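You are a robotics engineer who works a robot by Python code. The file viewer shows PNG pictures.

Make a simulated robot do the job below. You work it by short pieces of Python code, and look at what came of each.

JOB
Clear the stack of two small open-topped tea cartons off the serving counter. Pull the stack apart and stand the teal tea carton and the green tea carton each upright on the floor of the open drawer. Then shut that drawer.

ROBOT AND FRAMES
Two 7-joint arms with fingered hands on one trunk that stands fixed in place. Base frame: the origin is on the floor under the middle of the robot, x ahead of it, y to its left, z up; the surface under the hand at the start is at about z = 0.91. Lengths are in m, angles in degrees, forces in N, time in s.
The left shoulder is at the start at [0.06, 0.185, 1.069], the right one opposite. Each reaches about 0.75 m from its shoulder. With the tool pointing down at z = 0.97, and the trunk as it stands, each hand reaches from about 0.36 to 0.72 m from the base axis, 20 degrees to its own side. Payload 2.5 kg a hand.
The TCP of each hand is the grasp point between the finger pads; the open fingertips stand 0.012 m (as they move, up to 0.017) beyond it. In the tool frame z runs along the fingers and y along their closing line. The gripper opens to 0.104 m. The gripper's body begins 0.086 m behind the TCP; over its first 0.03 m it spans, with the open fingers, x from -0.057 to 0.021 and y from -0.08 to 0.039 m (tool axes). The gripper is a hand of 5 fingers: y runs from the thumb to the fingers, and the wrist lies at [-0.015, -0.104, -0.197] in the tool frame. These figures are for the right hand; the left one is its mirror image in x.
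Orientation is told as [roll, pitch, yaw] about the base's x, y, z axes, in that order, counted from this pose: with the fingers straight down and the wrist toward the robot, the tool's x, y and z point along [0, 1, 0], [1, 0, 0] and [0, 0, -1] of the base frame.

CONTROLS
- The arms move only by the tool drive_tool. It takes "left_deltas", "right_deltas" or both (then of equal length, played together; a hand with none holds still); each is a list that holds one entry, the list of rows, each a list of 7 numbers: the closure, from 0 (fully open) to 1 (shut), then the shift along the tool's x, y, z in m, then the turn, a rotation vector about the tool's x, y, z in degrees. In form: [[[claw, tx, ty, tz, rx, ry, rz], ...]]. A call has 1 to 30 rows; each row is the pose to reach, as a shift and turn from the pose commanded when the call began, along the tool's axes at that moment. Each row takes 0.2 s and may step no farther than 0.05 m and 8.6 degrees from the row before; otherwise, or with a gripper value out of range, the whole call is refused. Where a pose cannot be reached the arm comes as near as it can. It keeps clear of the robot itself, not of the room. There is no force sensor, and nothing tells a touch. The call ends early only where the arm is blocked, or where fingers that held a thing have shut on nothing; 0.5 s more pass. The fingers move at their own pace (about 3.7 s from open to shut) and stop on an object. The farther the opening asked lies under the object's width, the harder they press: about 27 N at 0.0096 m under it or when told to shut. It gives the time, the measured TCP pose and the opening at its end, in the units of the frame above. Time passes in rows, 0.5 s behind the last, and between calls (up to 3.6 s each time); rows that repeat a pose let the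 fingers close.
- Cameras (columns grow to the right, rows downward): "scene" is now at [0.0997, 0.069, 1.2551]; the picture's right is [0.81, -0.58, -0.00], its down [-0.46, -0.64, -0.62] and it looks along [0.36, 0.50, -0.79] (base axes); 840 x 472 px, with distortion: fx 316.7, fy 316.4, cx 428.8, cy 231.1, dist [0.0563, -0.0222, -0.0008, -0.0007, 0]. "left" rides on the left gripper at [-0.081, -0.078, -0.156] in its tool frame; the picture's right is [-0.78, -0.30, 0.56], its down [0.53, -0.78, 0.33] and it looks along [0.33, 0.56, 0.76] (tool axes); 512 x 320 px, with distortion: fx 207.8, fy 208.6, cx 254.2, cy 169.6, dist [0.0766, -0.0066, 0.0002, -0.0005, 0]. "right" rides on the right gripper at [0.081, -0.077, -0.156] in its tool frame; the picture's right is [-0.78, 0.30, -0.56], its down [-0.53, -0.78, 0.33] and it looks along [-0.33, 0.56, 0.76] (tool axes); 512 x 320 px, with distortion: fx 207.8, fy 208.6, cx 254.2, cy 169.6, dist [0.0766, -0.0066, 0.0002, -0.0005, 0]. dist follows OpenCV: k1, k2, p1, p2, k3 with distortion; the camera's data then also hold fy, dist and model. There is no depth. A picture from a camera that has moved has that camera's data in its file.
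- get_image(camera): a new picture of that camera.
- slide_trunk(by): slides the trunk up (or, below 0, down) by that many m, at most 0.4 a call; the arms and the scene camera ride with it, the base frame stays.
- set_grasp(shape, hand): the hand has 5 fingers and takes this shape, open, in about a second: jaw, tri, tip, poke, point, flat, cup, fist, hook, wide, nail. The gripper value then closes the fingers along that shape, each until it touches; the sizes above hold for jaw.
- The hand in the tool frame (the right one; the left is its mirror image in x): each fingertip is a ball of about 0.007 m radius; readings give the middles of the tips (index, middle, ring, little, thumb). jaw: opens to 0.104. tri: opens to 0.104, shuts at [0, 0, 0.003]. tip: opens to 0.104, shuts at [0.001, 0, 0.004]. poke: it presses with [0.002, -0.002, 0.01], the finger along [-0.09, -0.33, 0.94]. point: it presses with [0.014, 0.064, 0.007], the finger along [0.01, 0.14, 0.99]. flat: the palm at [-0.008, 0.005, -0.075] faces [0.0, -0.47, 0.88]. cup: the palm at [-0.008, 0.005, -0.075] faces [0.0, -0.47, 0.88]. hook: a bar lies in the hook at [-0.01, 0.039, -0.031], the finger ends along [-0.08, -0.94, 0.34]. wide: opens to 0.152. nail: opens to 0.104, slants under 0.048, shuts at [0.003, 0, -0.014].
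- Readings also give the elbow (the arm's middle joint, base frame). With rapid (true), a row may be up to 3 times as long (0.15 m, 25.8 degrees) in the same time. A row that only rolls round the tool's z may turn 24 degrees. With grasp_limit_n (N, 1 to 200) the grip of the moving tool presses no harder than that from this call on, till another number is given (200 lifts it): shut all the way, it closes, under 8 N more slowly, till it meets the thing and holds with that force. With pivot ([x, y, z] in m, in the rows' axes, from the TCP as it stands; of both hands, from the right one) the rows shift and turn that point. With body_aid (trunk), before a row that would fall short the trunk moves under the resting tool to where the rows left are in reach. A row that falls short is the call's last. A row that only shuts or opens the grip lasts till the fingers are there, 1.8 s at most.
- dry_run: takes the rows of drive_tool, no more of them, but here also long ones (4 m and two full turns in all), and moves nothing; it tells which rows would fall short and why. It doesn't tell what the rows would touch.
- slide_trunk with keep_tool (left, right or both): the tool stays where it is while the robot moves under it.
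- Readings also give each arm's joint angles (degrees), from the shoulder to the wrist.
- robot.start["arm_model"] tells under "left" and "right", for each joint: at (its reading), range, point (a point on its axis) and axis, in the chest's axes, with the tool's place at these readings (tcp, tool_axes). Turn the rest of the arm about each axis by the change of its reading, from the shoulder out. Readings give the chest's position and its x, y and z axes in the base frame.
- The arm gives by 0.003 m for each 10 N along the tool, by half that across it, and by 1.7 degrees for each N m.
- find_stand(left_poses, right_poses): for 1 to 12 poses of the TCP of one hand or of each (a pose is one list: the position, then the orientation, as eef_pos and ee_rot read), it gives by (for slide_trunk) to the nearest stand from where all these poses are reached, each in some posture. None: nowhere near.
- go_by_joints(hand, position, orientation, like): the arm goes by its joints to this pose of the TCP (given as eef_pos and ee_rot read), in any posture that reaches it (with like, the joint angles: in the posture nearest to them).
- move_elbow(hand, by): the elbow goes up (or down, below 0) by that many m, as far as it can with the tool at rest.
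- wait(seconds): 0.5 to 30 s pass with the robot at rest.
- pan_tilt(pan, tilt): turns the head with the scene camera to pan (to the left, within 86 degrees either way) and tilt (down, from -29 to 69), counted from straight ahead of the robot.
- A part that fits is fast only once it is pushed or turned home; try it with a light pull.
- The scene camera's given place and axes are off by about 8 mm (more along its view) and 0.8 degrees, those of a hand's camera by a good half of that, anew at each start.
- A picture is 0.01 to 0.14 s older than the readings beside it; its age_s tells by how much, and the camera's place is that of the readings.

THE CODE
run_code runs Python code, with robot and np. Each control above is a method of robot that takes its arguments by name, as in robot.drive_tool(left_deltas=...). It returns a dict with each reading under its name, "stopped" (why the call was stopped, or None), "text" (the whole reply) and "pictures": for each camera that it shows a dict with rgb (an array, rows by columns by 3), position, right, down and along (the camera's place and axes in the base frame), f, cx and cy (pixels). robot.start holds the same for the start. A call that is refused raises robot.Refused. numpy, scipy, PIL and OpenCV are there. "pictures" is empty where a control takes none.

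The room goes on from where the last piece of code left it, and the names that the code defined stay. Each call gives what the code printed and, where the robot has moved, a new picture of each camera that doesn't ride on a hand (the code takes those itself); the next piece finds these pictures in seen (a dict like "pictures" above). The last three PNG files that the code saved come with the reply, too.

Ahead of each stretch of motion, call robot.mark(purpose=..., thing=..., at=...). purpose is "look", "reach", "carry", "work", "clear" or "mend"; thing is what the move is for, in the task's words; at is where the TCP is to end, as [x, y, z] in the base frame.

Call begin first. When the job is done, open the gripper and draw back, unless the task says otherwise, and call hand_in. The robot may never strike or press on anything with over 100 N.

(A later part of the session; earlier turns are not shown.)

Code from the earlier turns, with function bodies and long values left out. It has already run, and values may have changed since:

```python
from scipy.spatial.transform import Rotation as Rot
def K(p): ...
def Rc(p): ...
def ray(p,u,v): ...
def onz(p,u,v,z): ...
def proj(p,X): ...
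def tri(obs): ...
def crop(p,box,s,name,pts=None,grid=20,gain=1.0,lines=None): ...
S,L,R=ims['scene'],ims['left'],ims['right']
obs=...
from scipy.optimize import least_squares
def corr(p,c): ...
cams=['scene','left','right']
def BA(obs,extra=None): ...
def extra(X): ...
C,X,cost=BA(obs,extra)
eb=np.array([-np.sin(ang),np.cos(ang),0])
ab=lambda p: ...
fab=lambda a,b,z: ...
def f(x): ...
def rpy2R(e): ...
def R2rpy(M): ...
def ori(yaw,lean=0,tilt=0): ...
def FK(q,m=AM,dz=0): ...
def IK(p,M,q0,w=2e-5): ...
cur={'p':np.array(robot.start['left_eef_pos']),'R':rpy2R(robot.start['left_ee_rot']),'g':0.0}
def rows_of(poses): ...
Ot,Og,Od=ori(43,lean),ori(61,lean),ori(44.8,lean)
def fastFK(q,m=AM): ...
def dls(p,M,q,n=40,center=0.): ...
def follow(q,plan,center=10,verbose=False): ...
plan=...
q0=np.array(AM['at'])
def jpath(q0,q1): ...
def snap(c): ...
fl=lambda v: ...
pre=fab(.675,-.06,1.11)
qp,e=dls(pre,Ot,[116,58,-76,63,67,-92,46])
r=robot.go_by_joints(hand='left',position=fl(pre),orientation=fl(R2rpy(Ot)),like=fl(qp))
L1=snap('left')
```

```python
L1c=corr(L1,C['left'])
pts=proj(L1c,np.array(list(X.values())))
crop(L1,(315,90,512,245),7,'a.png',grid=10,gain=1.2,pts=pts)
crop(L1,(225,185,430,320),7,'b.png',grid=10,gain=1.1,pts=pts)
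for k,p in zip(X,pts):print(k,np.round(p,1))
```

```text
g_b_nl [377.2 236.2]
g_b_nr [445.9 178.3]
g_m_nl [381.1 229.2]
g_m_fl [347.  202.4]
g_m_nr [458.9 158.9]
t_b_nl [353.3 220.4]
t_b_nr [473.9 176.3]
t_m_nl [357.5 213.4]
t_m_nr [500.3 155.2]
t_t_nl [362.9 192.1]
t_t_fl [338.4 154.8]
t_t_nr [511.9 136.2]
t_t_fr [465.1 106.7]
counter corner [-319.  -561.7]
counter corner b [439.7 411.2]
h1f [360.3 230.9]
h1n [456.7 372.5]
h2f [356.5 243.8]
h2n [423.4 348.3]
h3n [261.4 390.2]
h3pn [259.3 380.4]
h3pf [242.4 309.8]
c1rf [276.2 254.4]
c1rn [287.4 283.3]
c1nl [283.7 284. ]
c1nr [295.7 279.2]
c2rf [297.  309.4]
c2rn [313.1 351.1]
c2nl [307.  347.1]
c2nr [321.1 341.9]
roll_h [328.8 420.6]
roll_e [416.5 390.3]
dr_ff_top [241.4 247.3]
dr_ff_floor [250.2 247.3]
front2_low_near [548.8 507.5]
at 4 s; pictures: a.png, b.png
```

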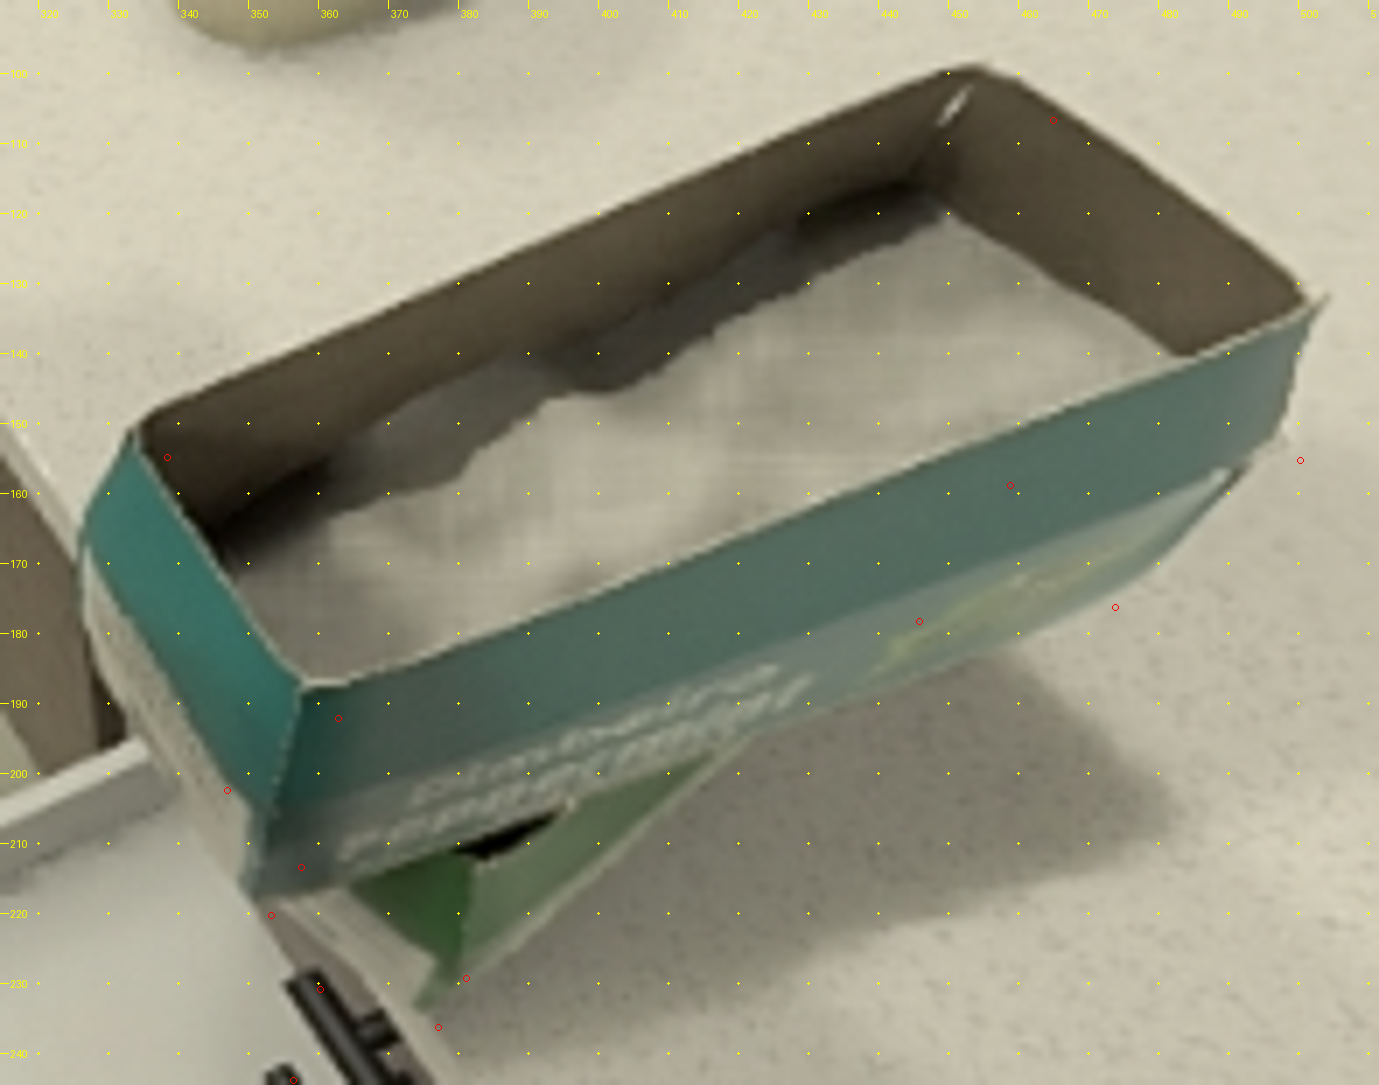

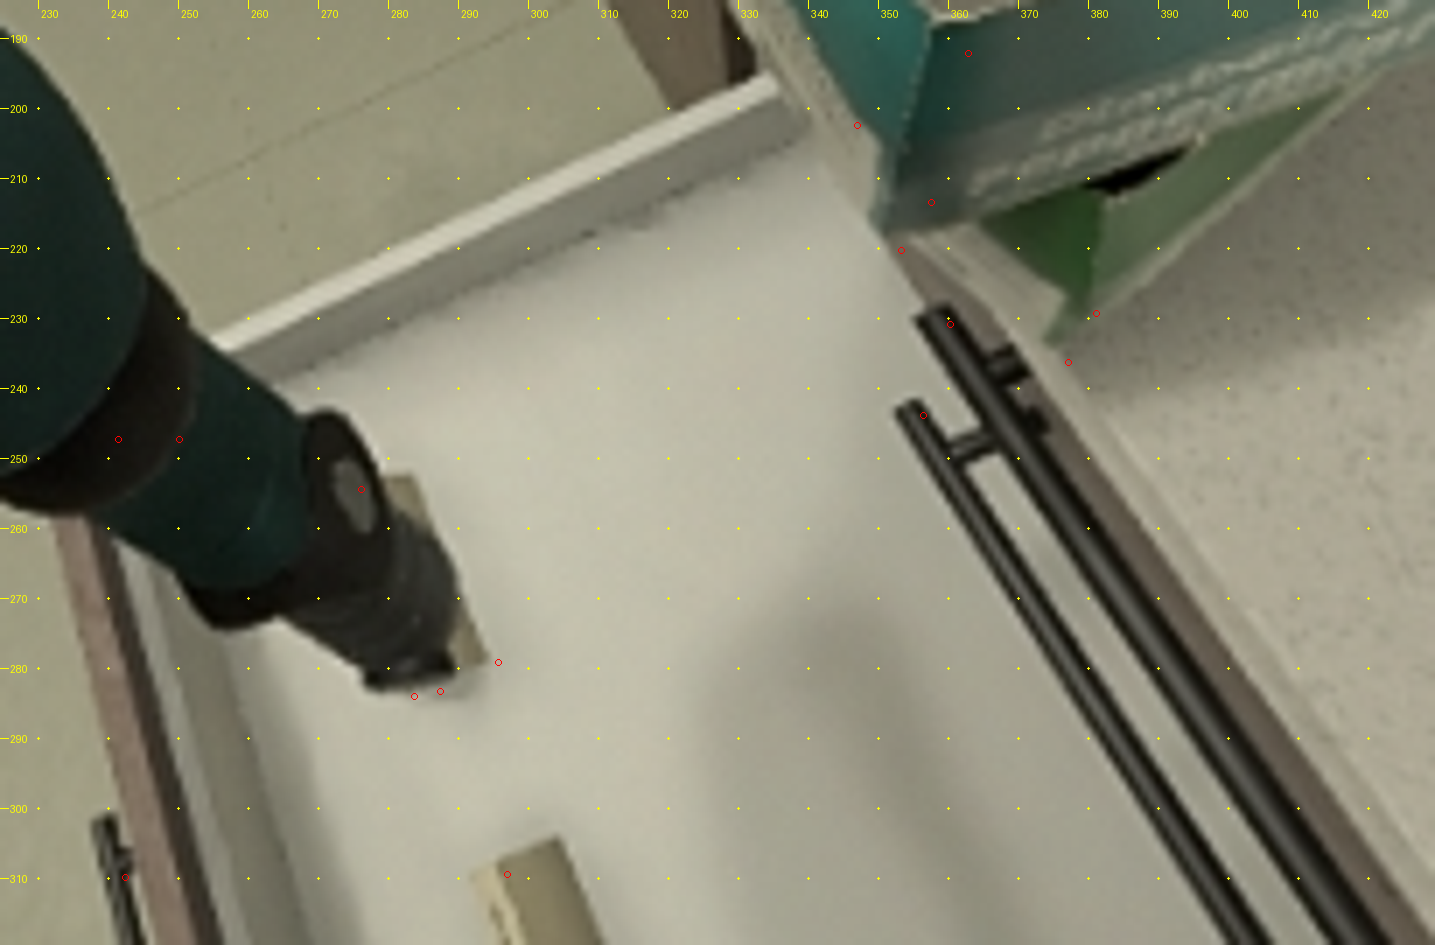

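```python
add={'g_b_nl':(374.5,234),'g_m_nl':(377.5,226.7),'t_b_nl':(350,218),'t_t_nl':(357.7,187.7),'t_t_fl':(333.7,150),'t_t_nr':(503,132.5),'t_t_fr':(454,98.7),'t_m_nr':(493,155.3),
'h1f':(357.5,229.3),'h2f':(354,242.3),'h3pf':(240.7,308),'c1nr':(294.3,279),'c2rf':(294.7,308)}
for k,(u,v) in add.items(): obs[k].append((L1,u,v))
obs['t_m_fl']=[(S,579,33),(L,214.5,95.7),(L1,326.3,166)]
obs['t_m_nl'].append((L1,351.5,207))
obs['h3f']=[(S,381.7,226.3),(L1,239.3,301.3)]
C,X,cost=BA(obs,extra);print(cost)
for c in cams: print(c,C[c][:3],np.degrees(C[c][3:]))
for k in X: print(k,ab(X[k]),[np.round(proj(corr(p,C[p['cam']]),X[k])[0]-[u,v],1).tolist() for p,u,v in obs[k]])
print(robot.dry_run(left_deltas=[rows_of(plan)])['text'])
L1c=corr(L1,C['left'])
tips=np.array(r['left_eef_pos'])+np.array(r['left_fingertips'])@rpy2R(r['left_ee_rot']).T
crop(L1,(170,110,310,300),6,'a.png',grid=10,gain=1.5,pts=proj(L1c,tips))
```

```text
40.76102358438251
scene [-0.0009  0.001   0.0128] [0.278  0.6433 0.5908]
left [-0.0018  0.0024 -0.0036] [0.3079 0.1922 0.3873]
right [ 0.      0.0014 -0.0008] [ 0.2075  0.0564 -0.0757]
g_b_nl [ 0.6424 -0.1739  0.9094] [[-0.1, 0.2], [-0.0, 0.2], [0.4, -0.2], [-0.5, 0.1]]
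g_b_nr [ 0.6796 -0.3024  0.9087] [[-0.2, -0.2], [0.4, -1.0], [-0.3, -0.1]]
g_m_nl [ 0.6428 -0.1732  0.9544] [[0.3, -0.2], [-0.4, -0.2], [0.1, 0.6], [-0.1, 0.1]]
g_m_fl [ 0.6923 -0.1565  0.9542] [[0.5, -0.3], [0.7, 0.3], [-0.3, -0.1]]
g_m_nr [ 0.6855 -0.3054  0.9551] [[-0.3, 0.4], [0.5, -0.4]]
t_b_nl [ 0.6584 -0.1435  0.9905] [[-0.4, -0.2], [0.8, -0.2], [0.2, -0.1], [-0.1, 0.0]]
t_b_nr [ 0.6544 -0.2818  0.9842] [[-0.2, 0.3], [0.3, -0.9], [-0.3, -0.4]]
t_m_nl [ 0.6578 -0.1438  1.0362] [[-0.3, 0.2], [-0.5, -0.2], [0.2, -0.0]]
t_m_nr [ 0.6512 -0.2777  1.0353] [[-1.0, -0.1], [-0.3, -0.3], [-0.3, 0.7], [0.3, -0.5]]
t_t_nl [ 0.6634 -0.1521  1.0693] [[0.0, 0.0], [0.0, -0.0], [-0.0, 0.0]]
t_t_fl [ 0.7133 -0.1559  1.068 ] [[0.2, 0.0], [-0.2, 0.3], [-0.0, 0.1]]
t_t_nr [ 0.6576 -0.2744  1.0656] [[0.1, -0.1], [0.0, -0.1], [0.4, -0.1], [-0.2, 0.3]]
t_t_fr [ 0.7066 -0.276   1.0659] [[0.7, 0.1], [-0.7, 0.4], [-0.1, 0.3]]
counter corner [ 0.2534 -0.1762  0.9089] [[0.1, -0.0], [0.1, -0.1], [-0.5, -0.1]]
counter corner b [ 0.2534 -0.1758  0.8828] [[0.0, 0.2], [-0.2, -0.2]]
h1f [ 0.6746 -0.1752  0.8066] [[0.0, 0.0], [0.1, -0.0], [-0.4, -0.0], [0.1, -0.1]]
h1n [ 0.4745 -0.176   0.8067] [[0.0, -0.1], [-0.4, 0.4], [0.1, 0.1]]
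h2f [ 0.6747 -0.1749  0.661 ] [[0.2, -0.2], [0.4, 0.1], [-0.1, -0.2], [0.2, 0.1]]
h2n [ 0.4749 -0.1756  0.6613] [[0.3, 0.2], [-0.2, 0.4], [0.3, 0.1]]
h3n [0.474  0.2243 0.518 ] [[-0.3, -0.0], [0.1, -0.3]]
h3pn [0.492  0.2238 0.5181] [[-0.4, 0.3], [-0.3, -0.5]]
h3pf [0.6527 0.2262 0.518 ] [[-0.4, 0.2], [-0.5, -0.5], [0.2, 0.1]]
c1rf [0.7542 0.0545 0.5357] [[0.1, -0.2], [0.2, 0.2]]
c1rn [0.6651 0.0534 0.5359] [[0.3, 0.4], [-0.6, 0.3]]
c1nl [0.6711 0.0773 0.4803] [[-0.1, 0.0], [-0.0, -0.1]]
c1nr [0.6694 0.0333 0.4803] [[-0.2, -0.0], [0.3, -0.1], [0.1, -0.2]]
c2rf [0.5974 0.0545 0.5357] [[-0.2, -0.3], [0.1, 0.1], [0.4, -0.0]]
c2rn [0.5058 0.0522 0.5358] [[0.1, -0.1], [0.0, 0.1]]
c2nl [0.5095 0.076  0.4802] [[-0.1, -0.1], [0.1, -0.1]]
c2nr [0.5089 0.0322 0.4802] [[0.0, -0.2], [0.1, -0.3], [-0.1, 0.2]]
roll_h [0.3878 0.0798 0.5126] [[0.1, -0.0], [0.0, 0.2]]
roll_e [ 0.3902 -0.1326  0.514 ] [[-0.1, -0.2], [0.1, 0.1], [0.3, 0.1]]
dr_ff_top [0.8128 0.1537 0.5735] [[0.2, -0.1], [0.1, 0.3]]
dr_ff_floor [0.8265 0.1523 0.4804] [[1.3, 0.2], [-0.4, 4.4]]
front2_low_near [ 0.2761 -0.2129  0.5976] [[0.2, -0.1], [0.1, 0.4]]
t_m_fl [ 0.7169 -0.1474  1.033 ] [[-0.2, -0.2], [0.0, 0.4], [0.3, -0.1]]
h3f [0.6712 0.2247 0.5217] [[-0.0, -0.0], [0.0, -0.0]]
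every row is in reach
left fingertips at the last pose, as now bent (base frame): [[0.439, 0.342, 0.649], [0.429, 0.355, 0.643], [0.417, 0.368, 0.643], [0.401, 0.379, 0.657], [0.352, 0.264, 0.648]]
at 4 s; pictures: scene, a.png
```

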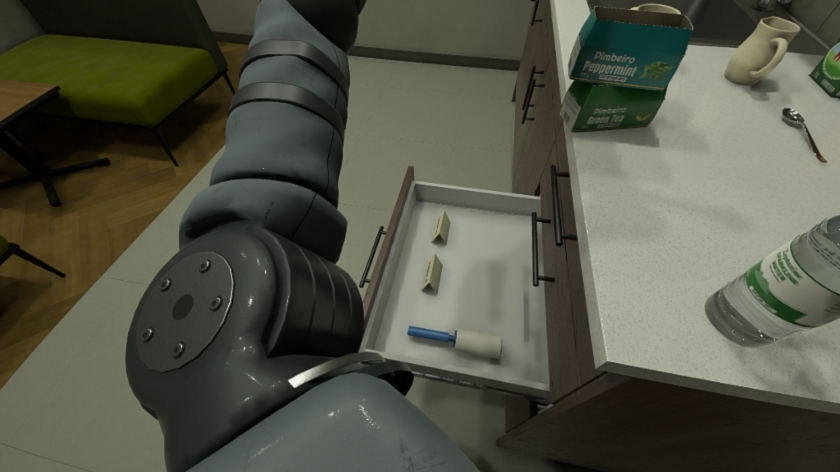

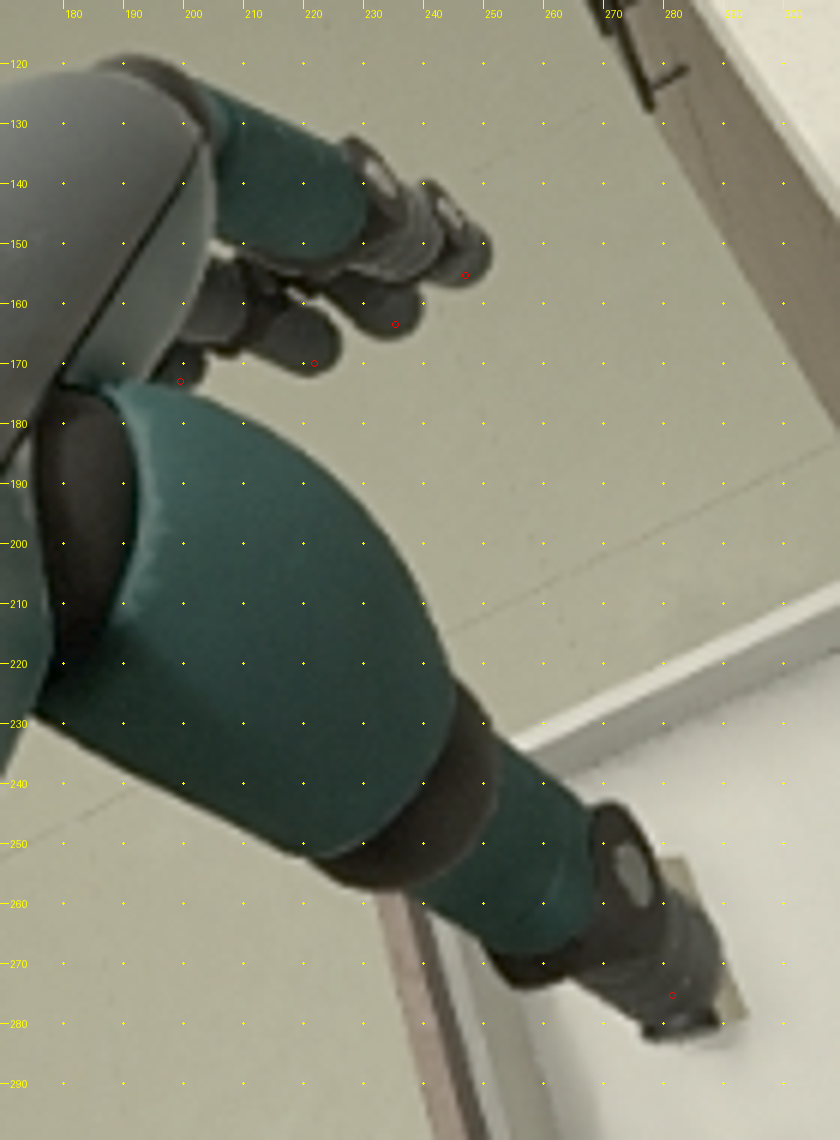

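```python
fixed=[(L1,tips[0],(246,151.8)),(L1,tips[1],(234.2,160.6)),(L1,tips[2],(220.8,166.6))]
def BA(obs,extra=None):
    keys=list(obs)
    x0=np.concatenate([np.zeros(18)]+[tri(obs[k])[0] for k in keys])
    def f(x):
        C={c:x[6*i:6*i+6] for i,c in enumerate(cams)}
        X={k:x[18+3*i:21+3*i] for i,k in enumerate(keys)}
        cache={};r=[]
        def cp(p):
            if id(p) not in cache: cache[id(p)]=corr(p,C[p['cam']])
            return cache[id(p)]
        for k in keys:
            for p,u,v in obs[k]: r+=list((proj(cp(p),X[k])[0]-[u,v])/0.6)
        for p,Xf,uv in fixed: r+=list((proj(cp(p),Xf)[0]-uv)/0.8)
        for c in cams:
            s=1 if c=='scene' else .55
            r+=list(C[c][:3]/(np.array([.005,.005,.009])*s))+list(C[c][3:]/(np.radians(.6)*s))
        if extra: r+=list(extra(X))
        return np.array(r)
    s=least_squares(f,x0,loss='soft_l1',f_scale=2,x_scale=0.01);x=s.x
    return {c:x[6*i:6*i+6] for i,c in enumerate(cams)},{k:x[18+3*i:21+3*i] for i,k in enumerate(keys)},s.cost
obs.pop('dr_ff_floor')
def extra(X):
    r=[]
    def same(ks,s=.001):
        z=np.array([X[k][2] for k in ks]); r.extend((z-z.mean())/s)
    same(['counter corner','g_b_nl','g_b_nr']); same(['h1f','h1n']); same(['h2f','h2n']); same(['h3n','h3pn','h3pf','h3f'])
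    same(['c1nl','c1nr','c2nl','c2nr']); same(['c1rf','c1rn','c2rf','c2rn'])
    same(['g_m_nl','g_m_fl','g_m_nr'])
    for a,b in [('h1f','h2f'),('h1n','h2n'),('counter corner','counter corner b'),('g_b_nl','g_m_nl')]:
        r.extend((X[a]-X[b])[:2]/.001)
    r.append((X['counter corner'][2]-.91)/.004)
    return r
C,X,cost=BA(obs,extra);print(cost)
for c in cams: print(c,C[c][:3],np.degrees(C[c][3:]))
for k in X: print(k,ab(X[k]))
print(proj(corr(L1,C['left']),tips))
```

```text
30.561395959235178
scene [-0.0037  0.0027  0.0149] [0.3025 0.5194 0.4657]
left [-0.0014  0.0065 -0.0017] [0.1    0.0425 0.2289]
right [-0.0028  0.0033  0.0001] [ 0.3241  0.0077 -0.1534]
g_b_nl [ 0.6404 -0.1727  0.9071]
g_b_nr [ 0.6773 -0.3011  0.9063]
g_m_nl [ 0.6408 -0.172   0.9522]
g_m_fl [ 0.6903 -0.1554  0.9519]
g_m_nr [ 0.6831 -0.304   0.9528]
t_b_nl [ 0.6563 -0.1424  0.9881]
t_b_nr [ 0.6521 -0.2804  0.9819]
t_m_nl [ 0.6556 -0.1425  1.0339]
t_m_nr [ 0.6484 -0.276   1.0331]
t_t_nl [ 0.661  -0.1507  1.0669]
t_t_fl [ 0.7108 -0.1547  1.0656]
t_t_nr [ 0.6548 -0.2726  1.0633]
t_t_fr [ 0.7036 -0.2744  1.0637]
counter corner [ 0.2521 -0.1738  0.9065]
counter corner b [ 0.2521 -0.1735  0.8801]
h1f [ 0.6727 -0.1743  0.8043]
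h1n [ 0.4729 -0.1743  0.8044]
h2f [ 0.6729 -0.174   0.6589]
h2n [ 0.4732 -0.174   0.6592]
h3n [0.474  0.2255 0.5153]
h3pn [0.492  0.2249 0.5153]
h3pf [0.653  0.2265 0.5152]
c1rf [0.7538 0.0548 0.5325]
c1rn [0.6648 0.054  0.5326]
c1nl [0.6711 0.0779 0.4766]
c1nr [0.6692 0.0337 0.4766]
c2rf [0.5972 0.0552 0.5324]
c2rn [0.5054 0.0534 0.5325]
c2nl [0.5093 0.0772 0.4765]
c2nr [0.5084 0.0337 0.4765]
roll_h [0.3875 0.0814 0.5095]
roll_e [ 0.3886 -0.1308  0.5124]
dr_ff_top [0.8108 0.1534 0.5723]
front2_low_near [ 0.2744 -0.2104  0.5962]
t_m_fl [ 0.7146 -0.1463  1.0307]
h3f [0.6727 0.2262 0.5154]
[[246.1284 152.2909]
 [234.4606 160.6344]
 [220.7413 167.1938]
 [198.1483 170.248 ]
 [281.2041 271.9161]]
at 4 s; pictures: none, as the robot has not moved
```

```python
from scipy.interpolate import PchipInterpolator
def path(wps,step=0.035,rstep=6.0,acc=0.25,dec=0.35,nmin=3):
    wps=[(cur['p'],cur['R'],cur['g'])]+list(wps)
    Pp=np.array([ab(w[0]) for w in wps]);RV=np.array([Rot.from_matrix(w[1]@cur['R'].T).as_rotvec(degrees=True) for w in wps]);G=np.array([[w[2]] for w in wps])
    d=np.maximum(np.linalg.norm(np.diff(Pp,axis=0),axis=1)/step,np.linalg.norm(np.diff(RV,axis=0),axis=1)/rstep)+1e-6
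    s=np.r_[0,np.cumsum(d)];F=PchipInterpolator(s,np.hstack([Pp,RV,G]))
    ss=np.linspace(0,s[-1],600);Y=F(ss)
    dd=np.maximum(np.linalg.norm(np.diff(Y[:,:3],axis=0),axis=1)/step,np.linalg.norm(np.diff(Y[:,3:6],axis=0),axis=1)/rstep)+1e-9
    arc=np.r_[0,np.cumsum(dd)]
    tt=np.linspace(0,1,400);v=np.minimum(1,np.minimum((tt+.02)/acc,(1-tt+.02)/dec));u=np.r_[0,np.cumsum((v[1:]+v[:-1])/2)]/399
    n=max(nmin,int(np.ceil(arc[-1]/u[-1])))
    Y=F(np.interp(np.interp(np.arange(1,n+1)/n,tt,u/u[-1])*arc[-1],arc,ss))
    return [(fab(*y[:3]),Rot.from_rotvec(y[3:6],degrees=True).as_matrix()@cur['R'],float(np.clip(y[6],0,1))) for y in Y]
def show(r):
    print('t',r['t'],'stopped',r['stopped'],'| ab',ab(np.array(r['left_eef_pos'])),r['left_ee_rot'],'w',r['left_gripper_width'],'q',r['left_joint angles'],'elbow',ab(np.array(r['left_elbow'])),'\n tips',r['left_fingertips'],'\n chest',r['chest position'],'right',r['right_eef_pos'])
def go(poses,**kw):
    assert len(poses)<=30,len(poses)
    r=robot.drive_tool(left_deltas=[rows_of(poses)],**kw)
    if r['stopped']: print(r['text']); cur.update(p=np.array(r['left_eef_pos']),R=rpy2R(r['left_ee_rot']),g=poses[-1][2])
    else: cur.update(p=poses[-1][0],R=poses[-1][1],g=poses[-1][2])
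    show(r);return r
Ot=ori(42.5,15)
gt=fab(.6825,-.216,1.025)
ps=path([(fab(.684,-.16,1.085),Ot,.12),(gt,Ot,.15)],step=.03)
for p in ps:print(ab(p[0]),round(p[2],2))
t=robot.dry_run(left_deltas=[rows_of(ps)])['text'];print(t)
if t.startswith('every row'):
    robot.mark(purpose='reach',thing='teal tea carton',at=fl(gt))
    r=go(ps)
    L2=snap('left');crop(L2,(0,0,512,320),3,'a.png',grid=20,gain=1.2)
```

```text
[ 0.6761 -0.0685  1.1098] 0.01
[ 0.6787 -0.0893  1.1077] 0.04
[ 0.6816 -0.1166  1.1016] 0.08
[ 0.6836 -0.1432  1.0923] 0.11
[ 0.684  -0.1686  1.0802] 0.13
[ 0.6838 -0.1898  1.0617] 0.14
[ 0.6833 -0.2046  1.0428] 0.15
[ 0.6828 -0.2129  1.0302] 0.15
[ 0.6825 -0.216   1.025 ] 0.15
every row is in reach
left fingertips at the last pose, as now bent (base frame): [[0.684, 0.362, 1.024], [0.674, 0.375, 1.018], [0.662, 0.388, 1.018], [0.647, 0.4, 1.032], [0.593, 0.287, 1.023]]
t 6.0 stopped None | ab [ 0.6818 -0.2179  1.0243] [-14.7, 0.3, 42.3] w 0.089 q [101.2, 38.6, -75.1, 52.4, 60.5, -80.2, 58.3] elbow [0.4353 0.0456 1.1183] 
 tips [[-0.0056, 0.0501, 0.0044], [0.0114, 0.0513, 0.0043], [0.027, 0.0524, -0.0005], [0.0432, 0.0528, -0.0174], [-0.0002, -0.0492, 0.0038]] 
 chest [0.0057, 0.0023, 1.069] right [0.3794, 0.0476, 1.1841]
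at 6 s; pictures: scene, a.png
```

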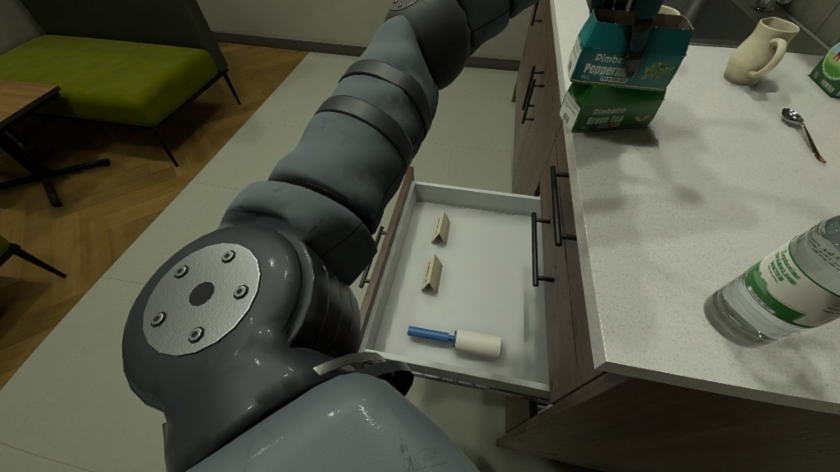

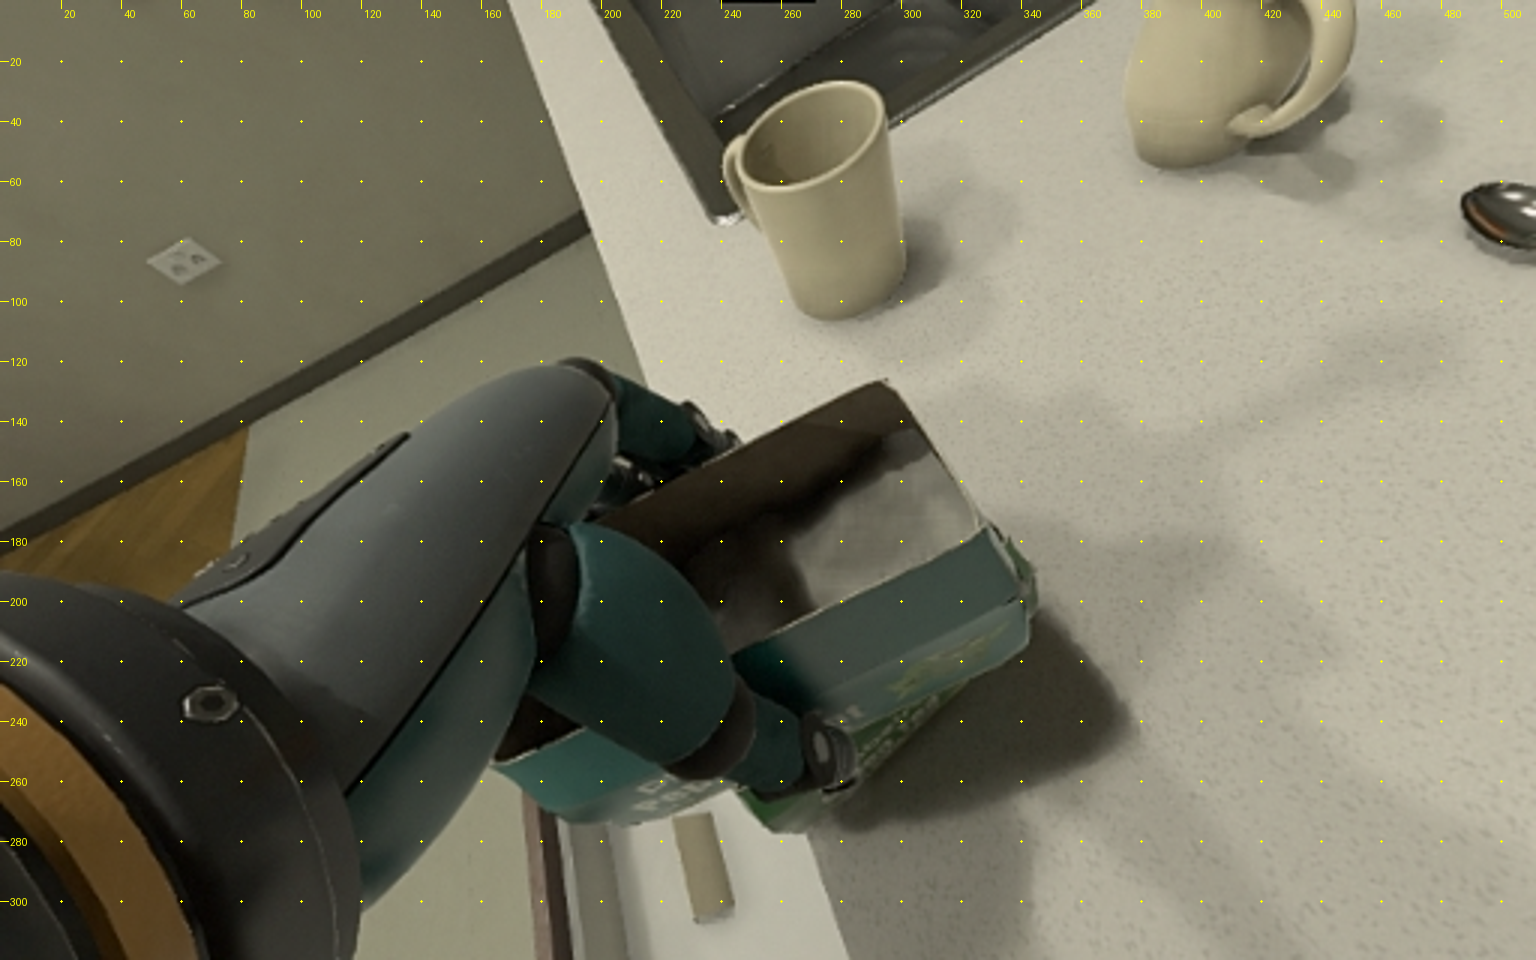

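```python
robot.mark(purpose='reach',thing='teal tea carton',at=fl(gt))
r=go([(gt,Ot,1.0)],grasp_limit_n=9)
L3=snap('left');S3=snap('scene')
tk=[k for k in X if k.startswith('t_')]
crop(L3,(140,100,380,300),5,'a.png',grid=20,gain=1.4,pts=proj(corr(L3,C['left']),[X[k] for k in tk]))
crop(S3,(545,0,715,145),6,'b.png',grid=10,gain=1.4,pts=proj(corr(S3,C['scene']),[X[k] for k in tk]))
print(r['text'])
```

```text
t 8.3 stopped None | ab [ 0.6814 -0.2177  1.0246] [-14.7, 0.3, 42.4] w 0.0606 q [101.2, 38.7, -75.1, 52.4, 60.5, -80.2, 58.2] elbow [0.4334 0.0455 1.1188] 
 tips [[-0.006, 0.0329, 0.0044], [0.011, 0.0319, 0.0043], [0.0273, 0.0306, -0.0001], [0.0423, 0.0456, -0.0141], [-0.0009, -0.0442, 0.0019]] 
 chest [0.006, 0.0022, 1.069] right [0.3798, 0.0474, 1.1841]
t: 8.3
left_eef_pos: [0.6369, 0.3256, 1.0246]
left_ee_rot: [-14.7, 0.3, 42.4]
left_gripper_width: 0.0606
left_shape: jaw
left_fingertips: [[-0.006, 0.0329, 0.0044], [0.011, 0.0319, 0.0043], [0.0273, 0.0306, -0.0001], [0.0423, 0.0456, -0.0141], [-0.0009, -0.0442, 0.0019]]
left_joint angles: [101.2, 38.7, -75.1, 52.4, 60.5, -80.2, 58.2]
left_elbow: [0.2755, 0.3377, 1.1188]
right_eef_pos: [0.3798, 0.0474, 1.1841]
right_ee_rot: [-0.1, 0.0, 0.1]
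right_gripper_width: 0.1037
right_shape: jaw
right_fingertips: [[0.0054, 0.0577, 0.0031], [-0.011, 0.0579, 0.0043], [-0.028, 0.059, -0.0003], [-0.0431, 0.0568, -0.0193], [0.0008, -0.0594, 0.0028]]
right_joint angles: [136.5, 6.6, -76.0, 77.5, -83.9, 106.6, -107.1]
right_elbow: [0.2422, -0.1969, 1.2707]
left joints allow a turn about the tool's z of: [60.0, -30.0]
trunk travel left (down, up): [-0.624, 0.226]
chest position: [0.006, 0.0022, 1.069]
chest axes: [[1.0, -0.0001, -0.0042], [0.0001, 1.0, -0.0016], [0.0042, 0.0016, 1.0]]
head pan, tilt: [54.5, 51.7]
at 8 s; pictures: scene, a.png, b.png
```

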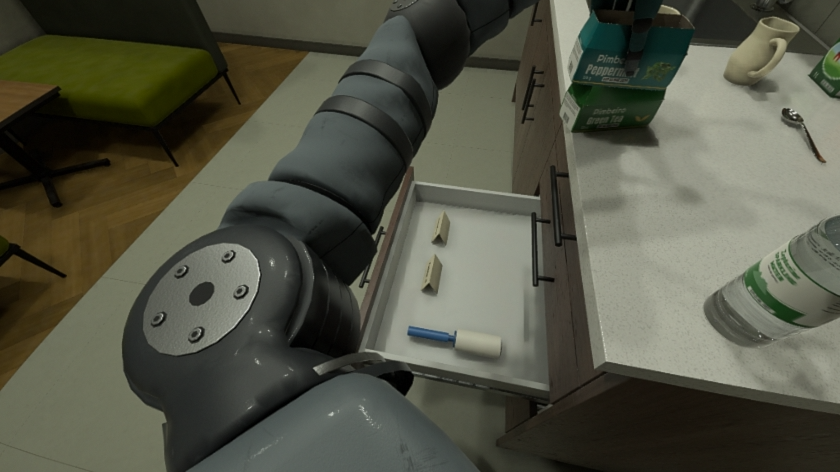

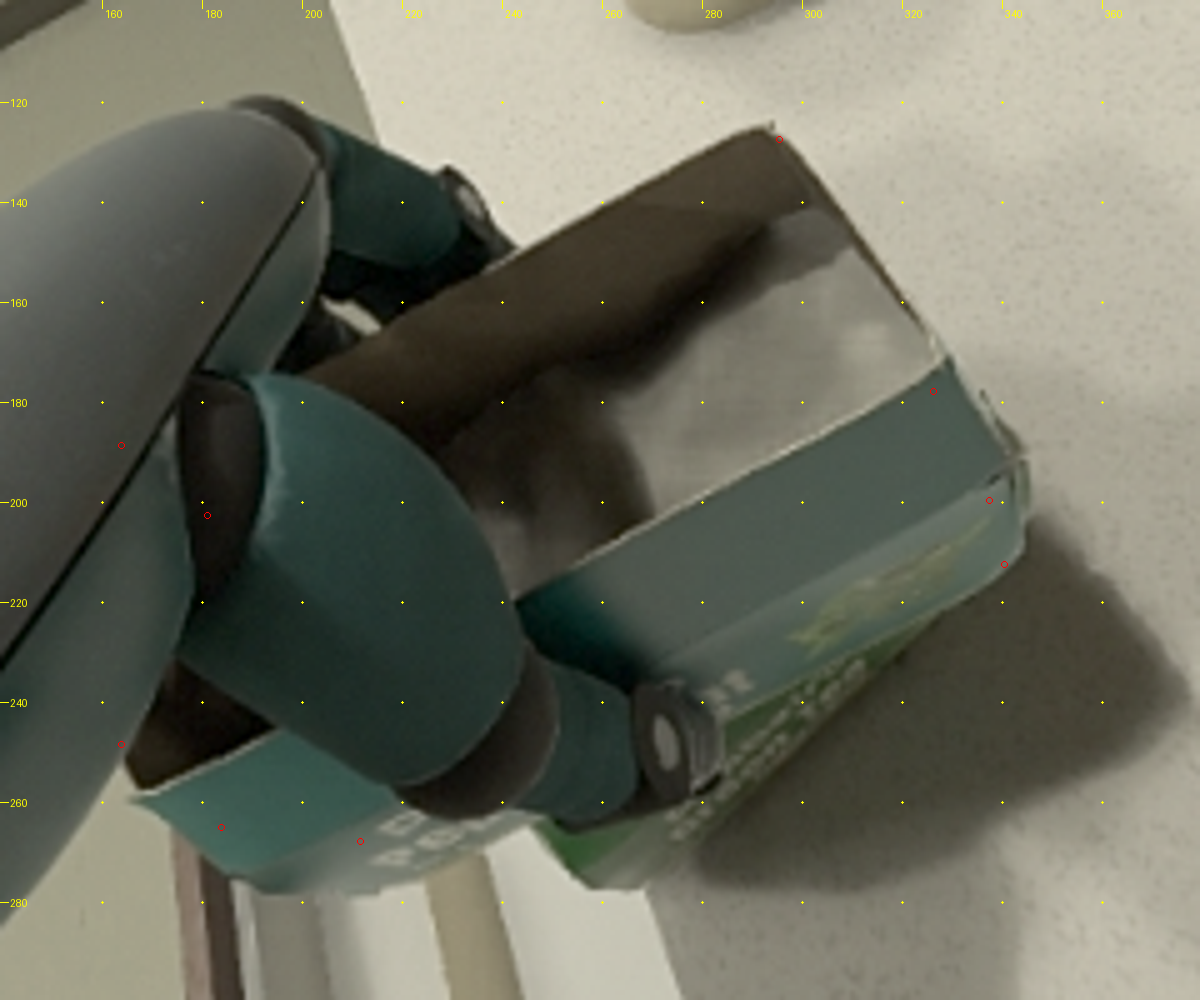

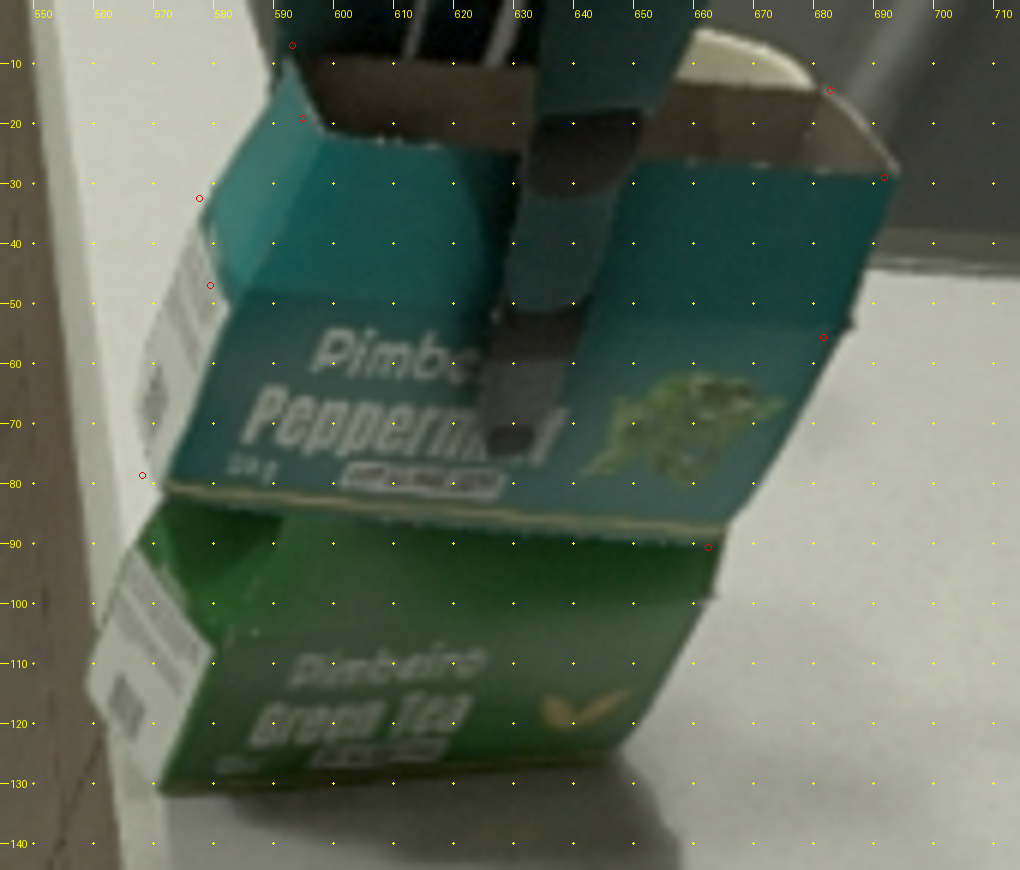

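```python
rr=robot.get_image(camera='left');print(rr['text'][:700])
L3=snap('left');S3=snap('scene')
L3c,S3c=corr(L3,C['left']),corr(S3,C['scene'])
pT=np.array(r['left_eef_pos']);RT=rpy2R(r['left_ee_rot'])
for k,s_,l_ in [('t_t_nr',(694.5,28.5),(329,171)),('t_t_nl',(598,21),(167,259)),('t_b_nr',(665,89),(344,209)),('t_m_nr',(686,54),(342,194)),('t_t_fr',(681,14),(294,125)),('t_m_nl',(583,50),(192,277))]:
    x,e=tri([(S3c,*s_),(L3c,*l_)]);print(k,ab(x),'tool',RT.T@(x-pT),e)
tips3=pT+np.array(r['left_fingertips'])@RT.T
print([ab(t) for t in tips3])
crop(L3,(140,100,380,300),5,'a.png',grid=20,gain=1.4,pts=proj(L3c,tips3))
crop(S3,(545,0,715,145),6,'b.png',grid=10,gain=1.4,pts=proj(S3c,tips3))
```

```text
taken
t_t_nr [ 0.6584 -0.2767  1.0629] tool [-0.0676 -0.0207 -0.0218] [array([-0.2, -0. ]), array([ 0.3, -0. ])]
t_t_nl [ 0.6524 -0.1534  1.068 ] tool [ 0.0501 -0.0318 -0.0578] [array([0., 0.]), array([-0., -0.])]
t_b_nr [ 0.6534 -0.2839  0.9838] tool [-0.0546 -0.0249  0.0566] [array([0.7, 0.1]), array([-1.,  0.])]
t_m_nr [ 0.6501 -0.2807  1.0349] tool [-0.0647 -0.0286  0.0065] [array([-0.1, -0. ]), array([ 0.1, -0. ])]
t_t_fr [ 0.7074 -0.274   1.0629] tool [-0.063   0.0282 -0.0232] [array([0.5, 0.2]), array([-1.,  0.])]
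t_m_nl [ 0.6448 -0.1469  1.0338] tool [ 0.0647 -0.0396 -0.0262] [array([0.5, 0.7]), array([-1.6, -0.2])]
[array([ 0.7139, -0.226 ,  1.0217]), array([ 0.7136, -0.2095,  1.0175]), array([ 0.713 , -0.1926,  1.0176]), array([ 0.7288, -0.1752,  1.0273]), array([ 0.6371, -0.2172,  1.0232])]
at 8 s; pictures: a.png, b.png
```

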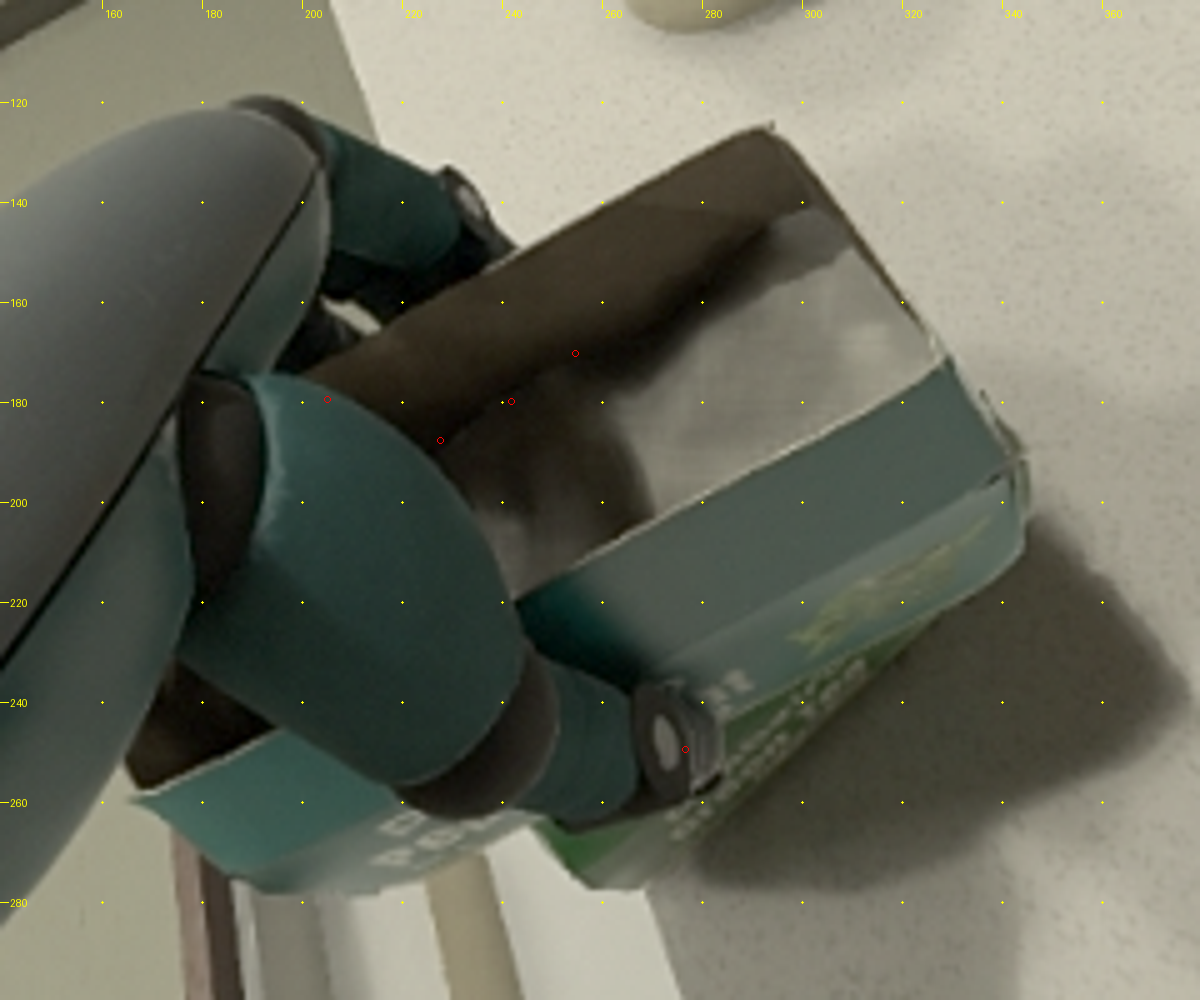

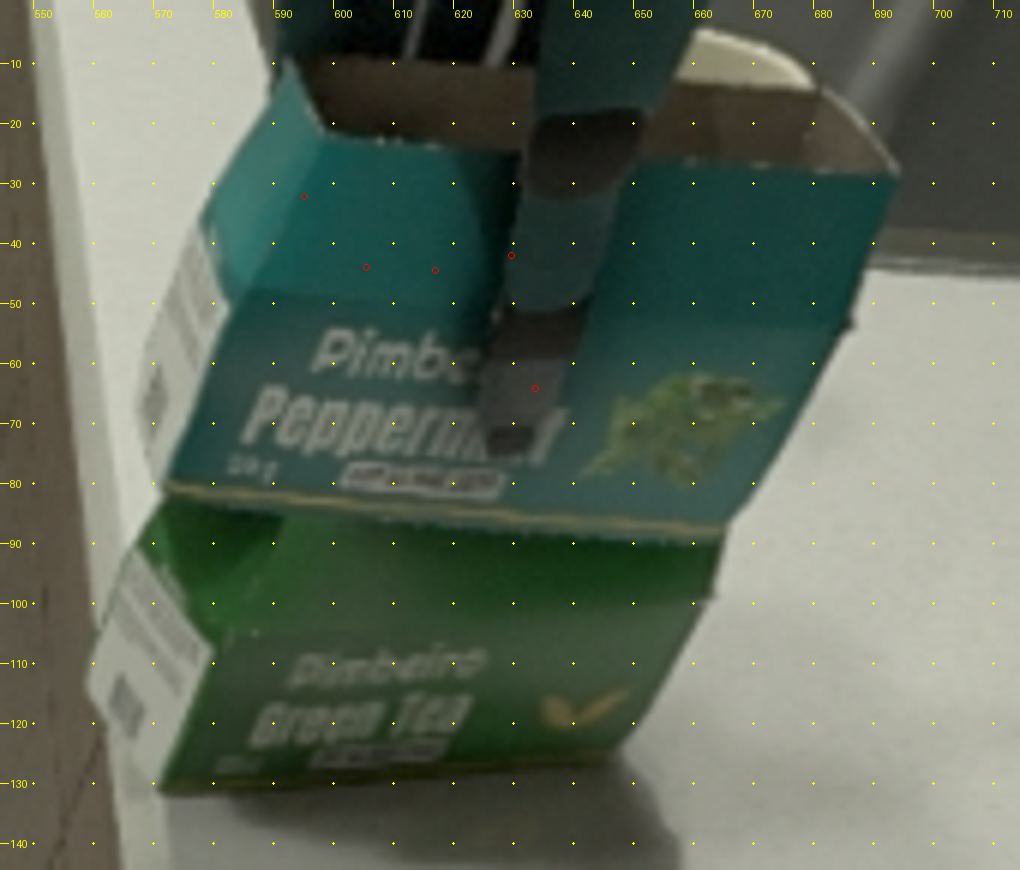

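```python
robot.mark(purpose='carry',thing='teal tea carton',at=fl(fab(.615,-.072,.517)))
ps=path([(fab(.682,-.215,1.045),Ot,1),(fab(.678,-.205,1.06),Ot,1)],step=.012)
t=robot.dry_run(left_deltas=[rows_of(ps)])['text'];print(len(ps),t)
if t.startswith('every row'):
    r=go(ps)
    L4=snap('left');S4=snap('scene')
    crop(L4,(140,100,380,300),5,'a.png',grid=20,gain=1.4)
    crop(S4,(545,0,715,145),6,'b.png',grid=10,gain=1.4)
```

```text
5 every row is in reach
left fingertips at the last pose, as now bent (base frame): [[0.655, 0.35, 1.058], [0.643, 0.361, 1.053], [0.631, 0.372, 1.053], [0.63, 0.396, 1.063], [0.594, 0.301, 1.057]]
t 9.7 stopped None | ab [ 0.6785 -0.2053  1.0588] [-14.9, 0.3, 42.4] w 0.0606 q [105.3, 38.5, -73.7, 50.8, 60.8, -84.3, 55.4] elbow [0.4343 0.0483 1.1358] 
 tips [[-0.006, 0.0329, 0.0044], [0.011, 0.0319, 0.0043], [0.0275, 0.0301, -0.0001], [0.0419, 0.044, -0.0129], [-0.0001, -0.0437, 0.0027]] 
 chest [0.006, 0.0024, 1.069] right [0.3796, 0.0476, 1.1841]
at 10 s; pictures: scene, a.png, b.png
```

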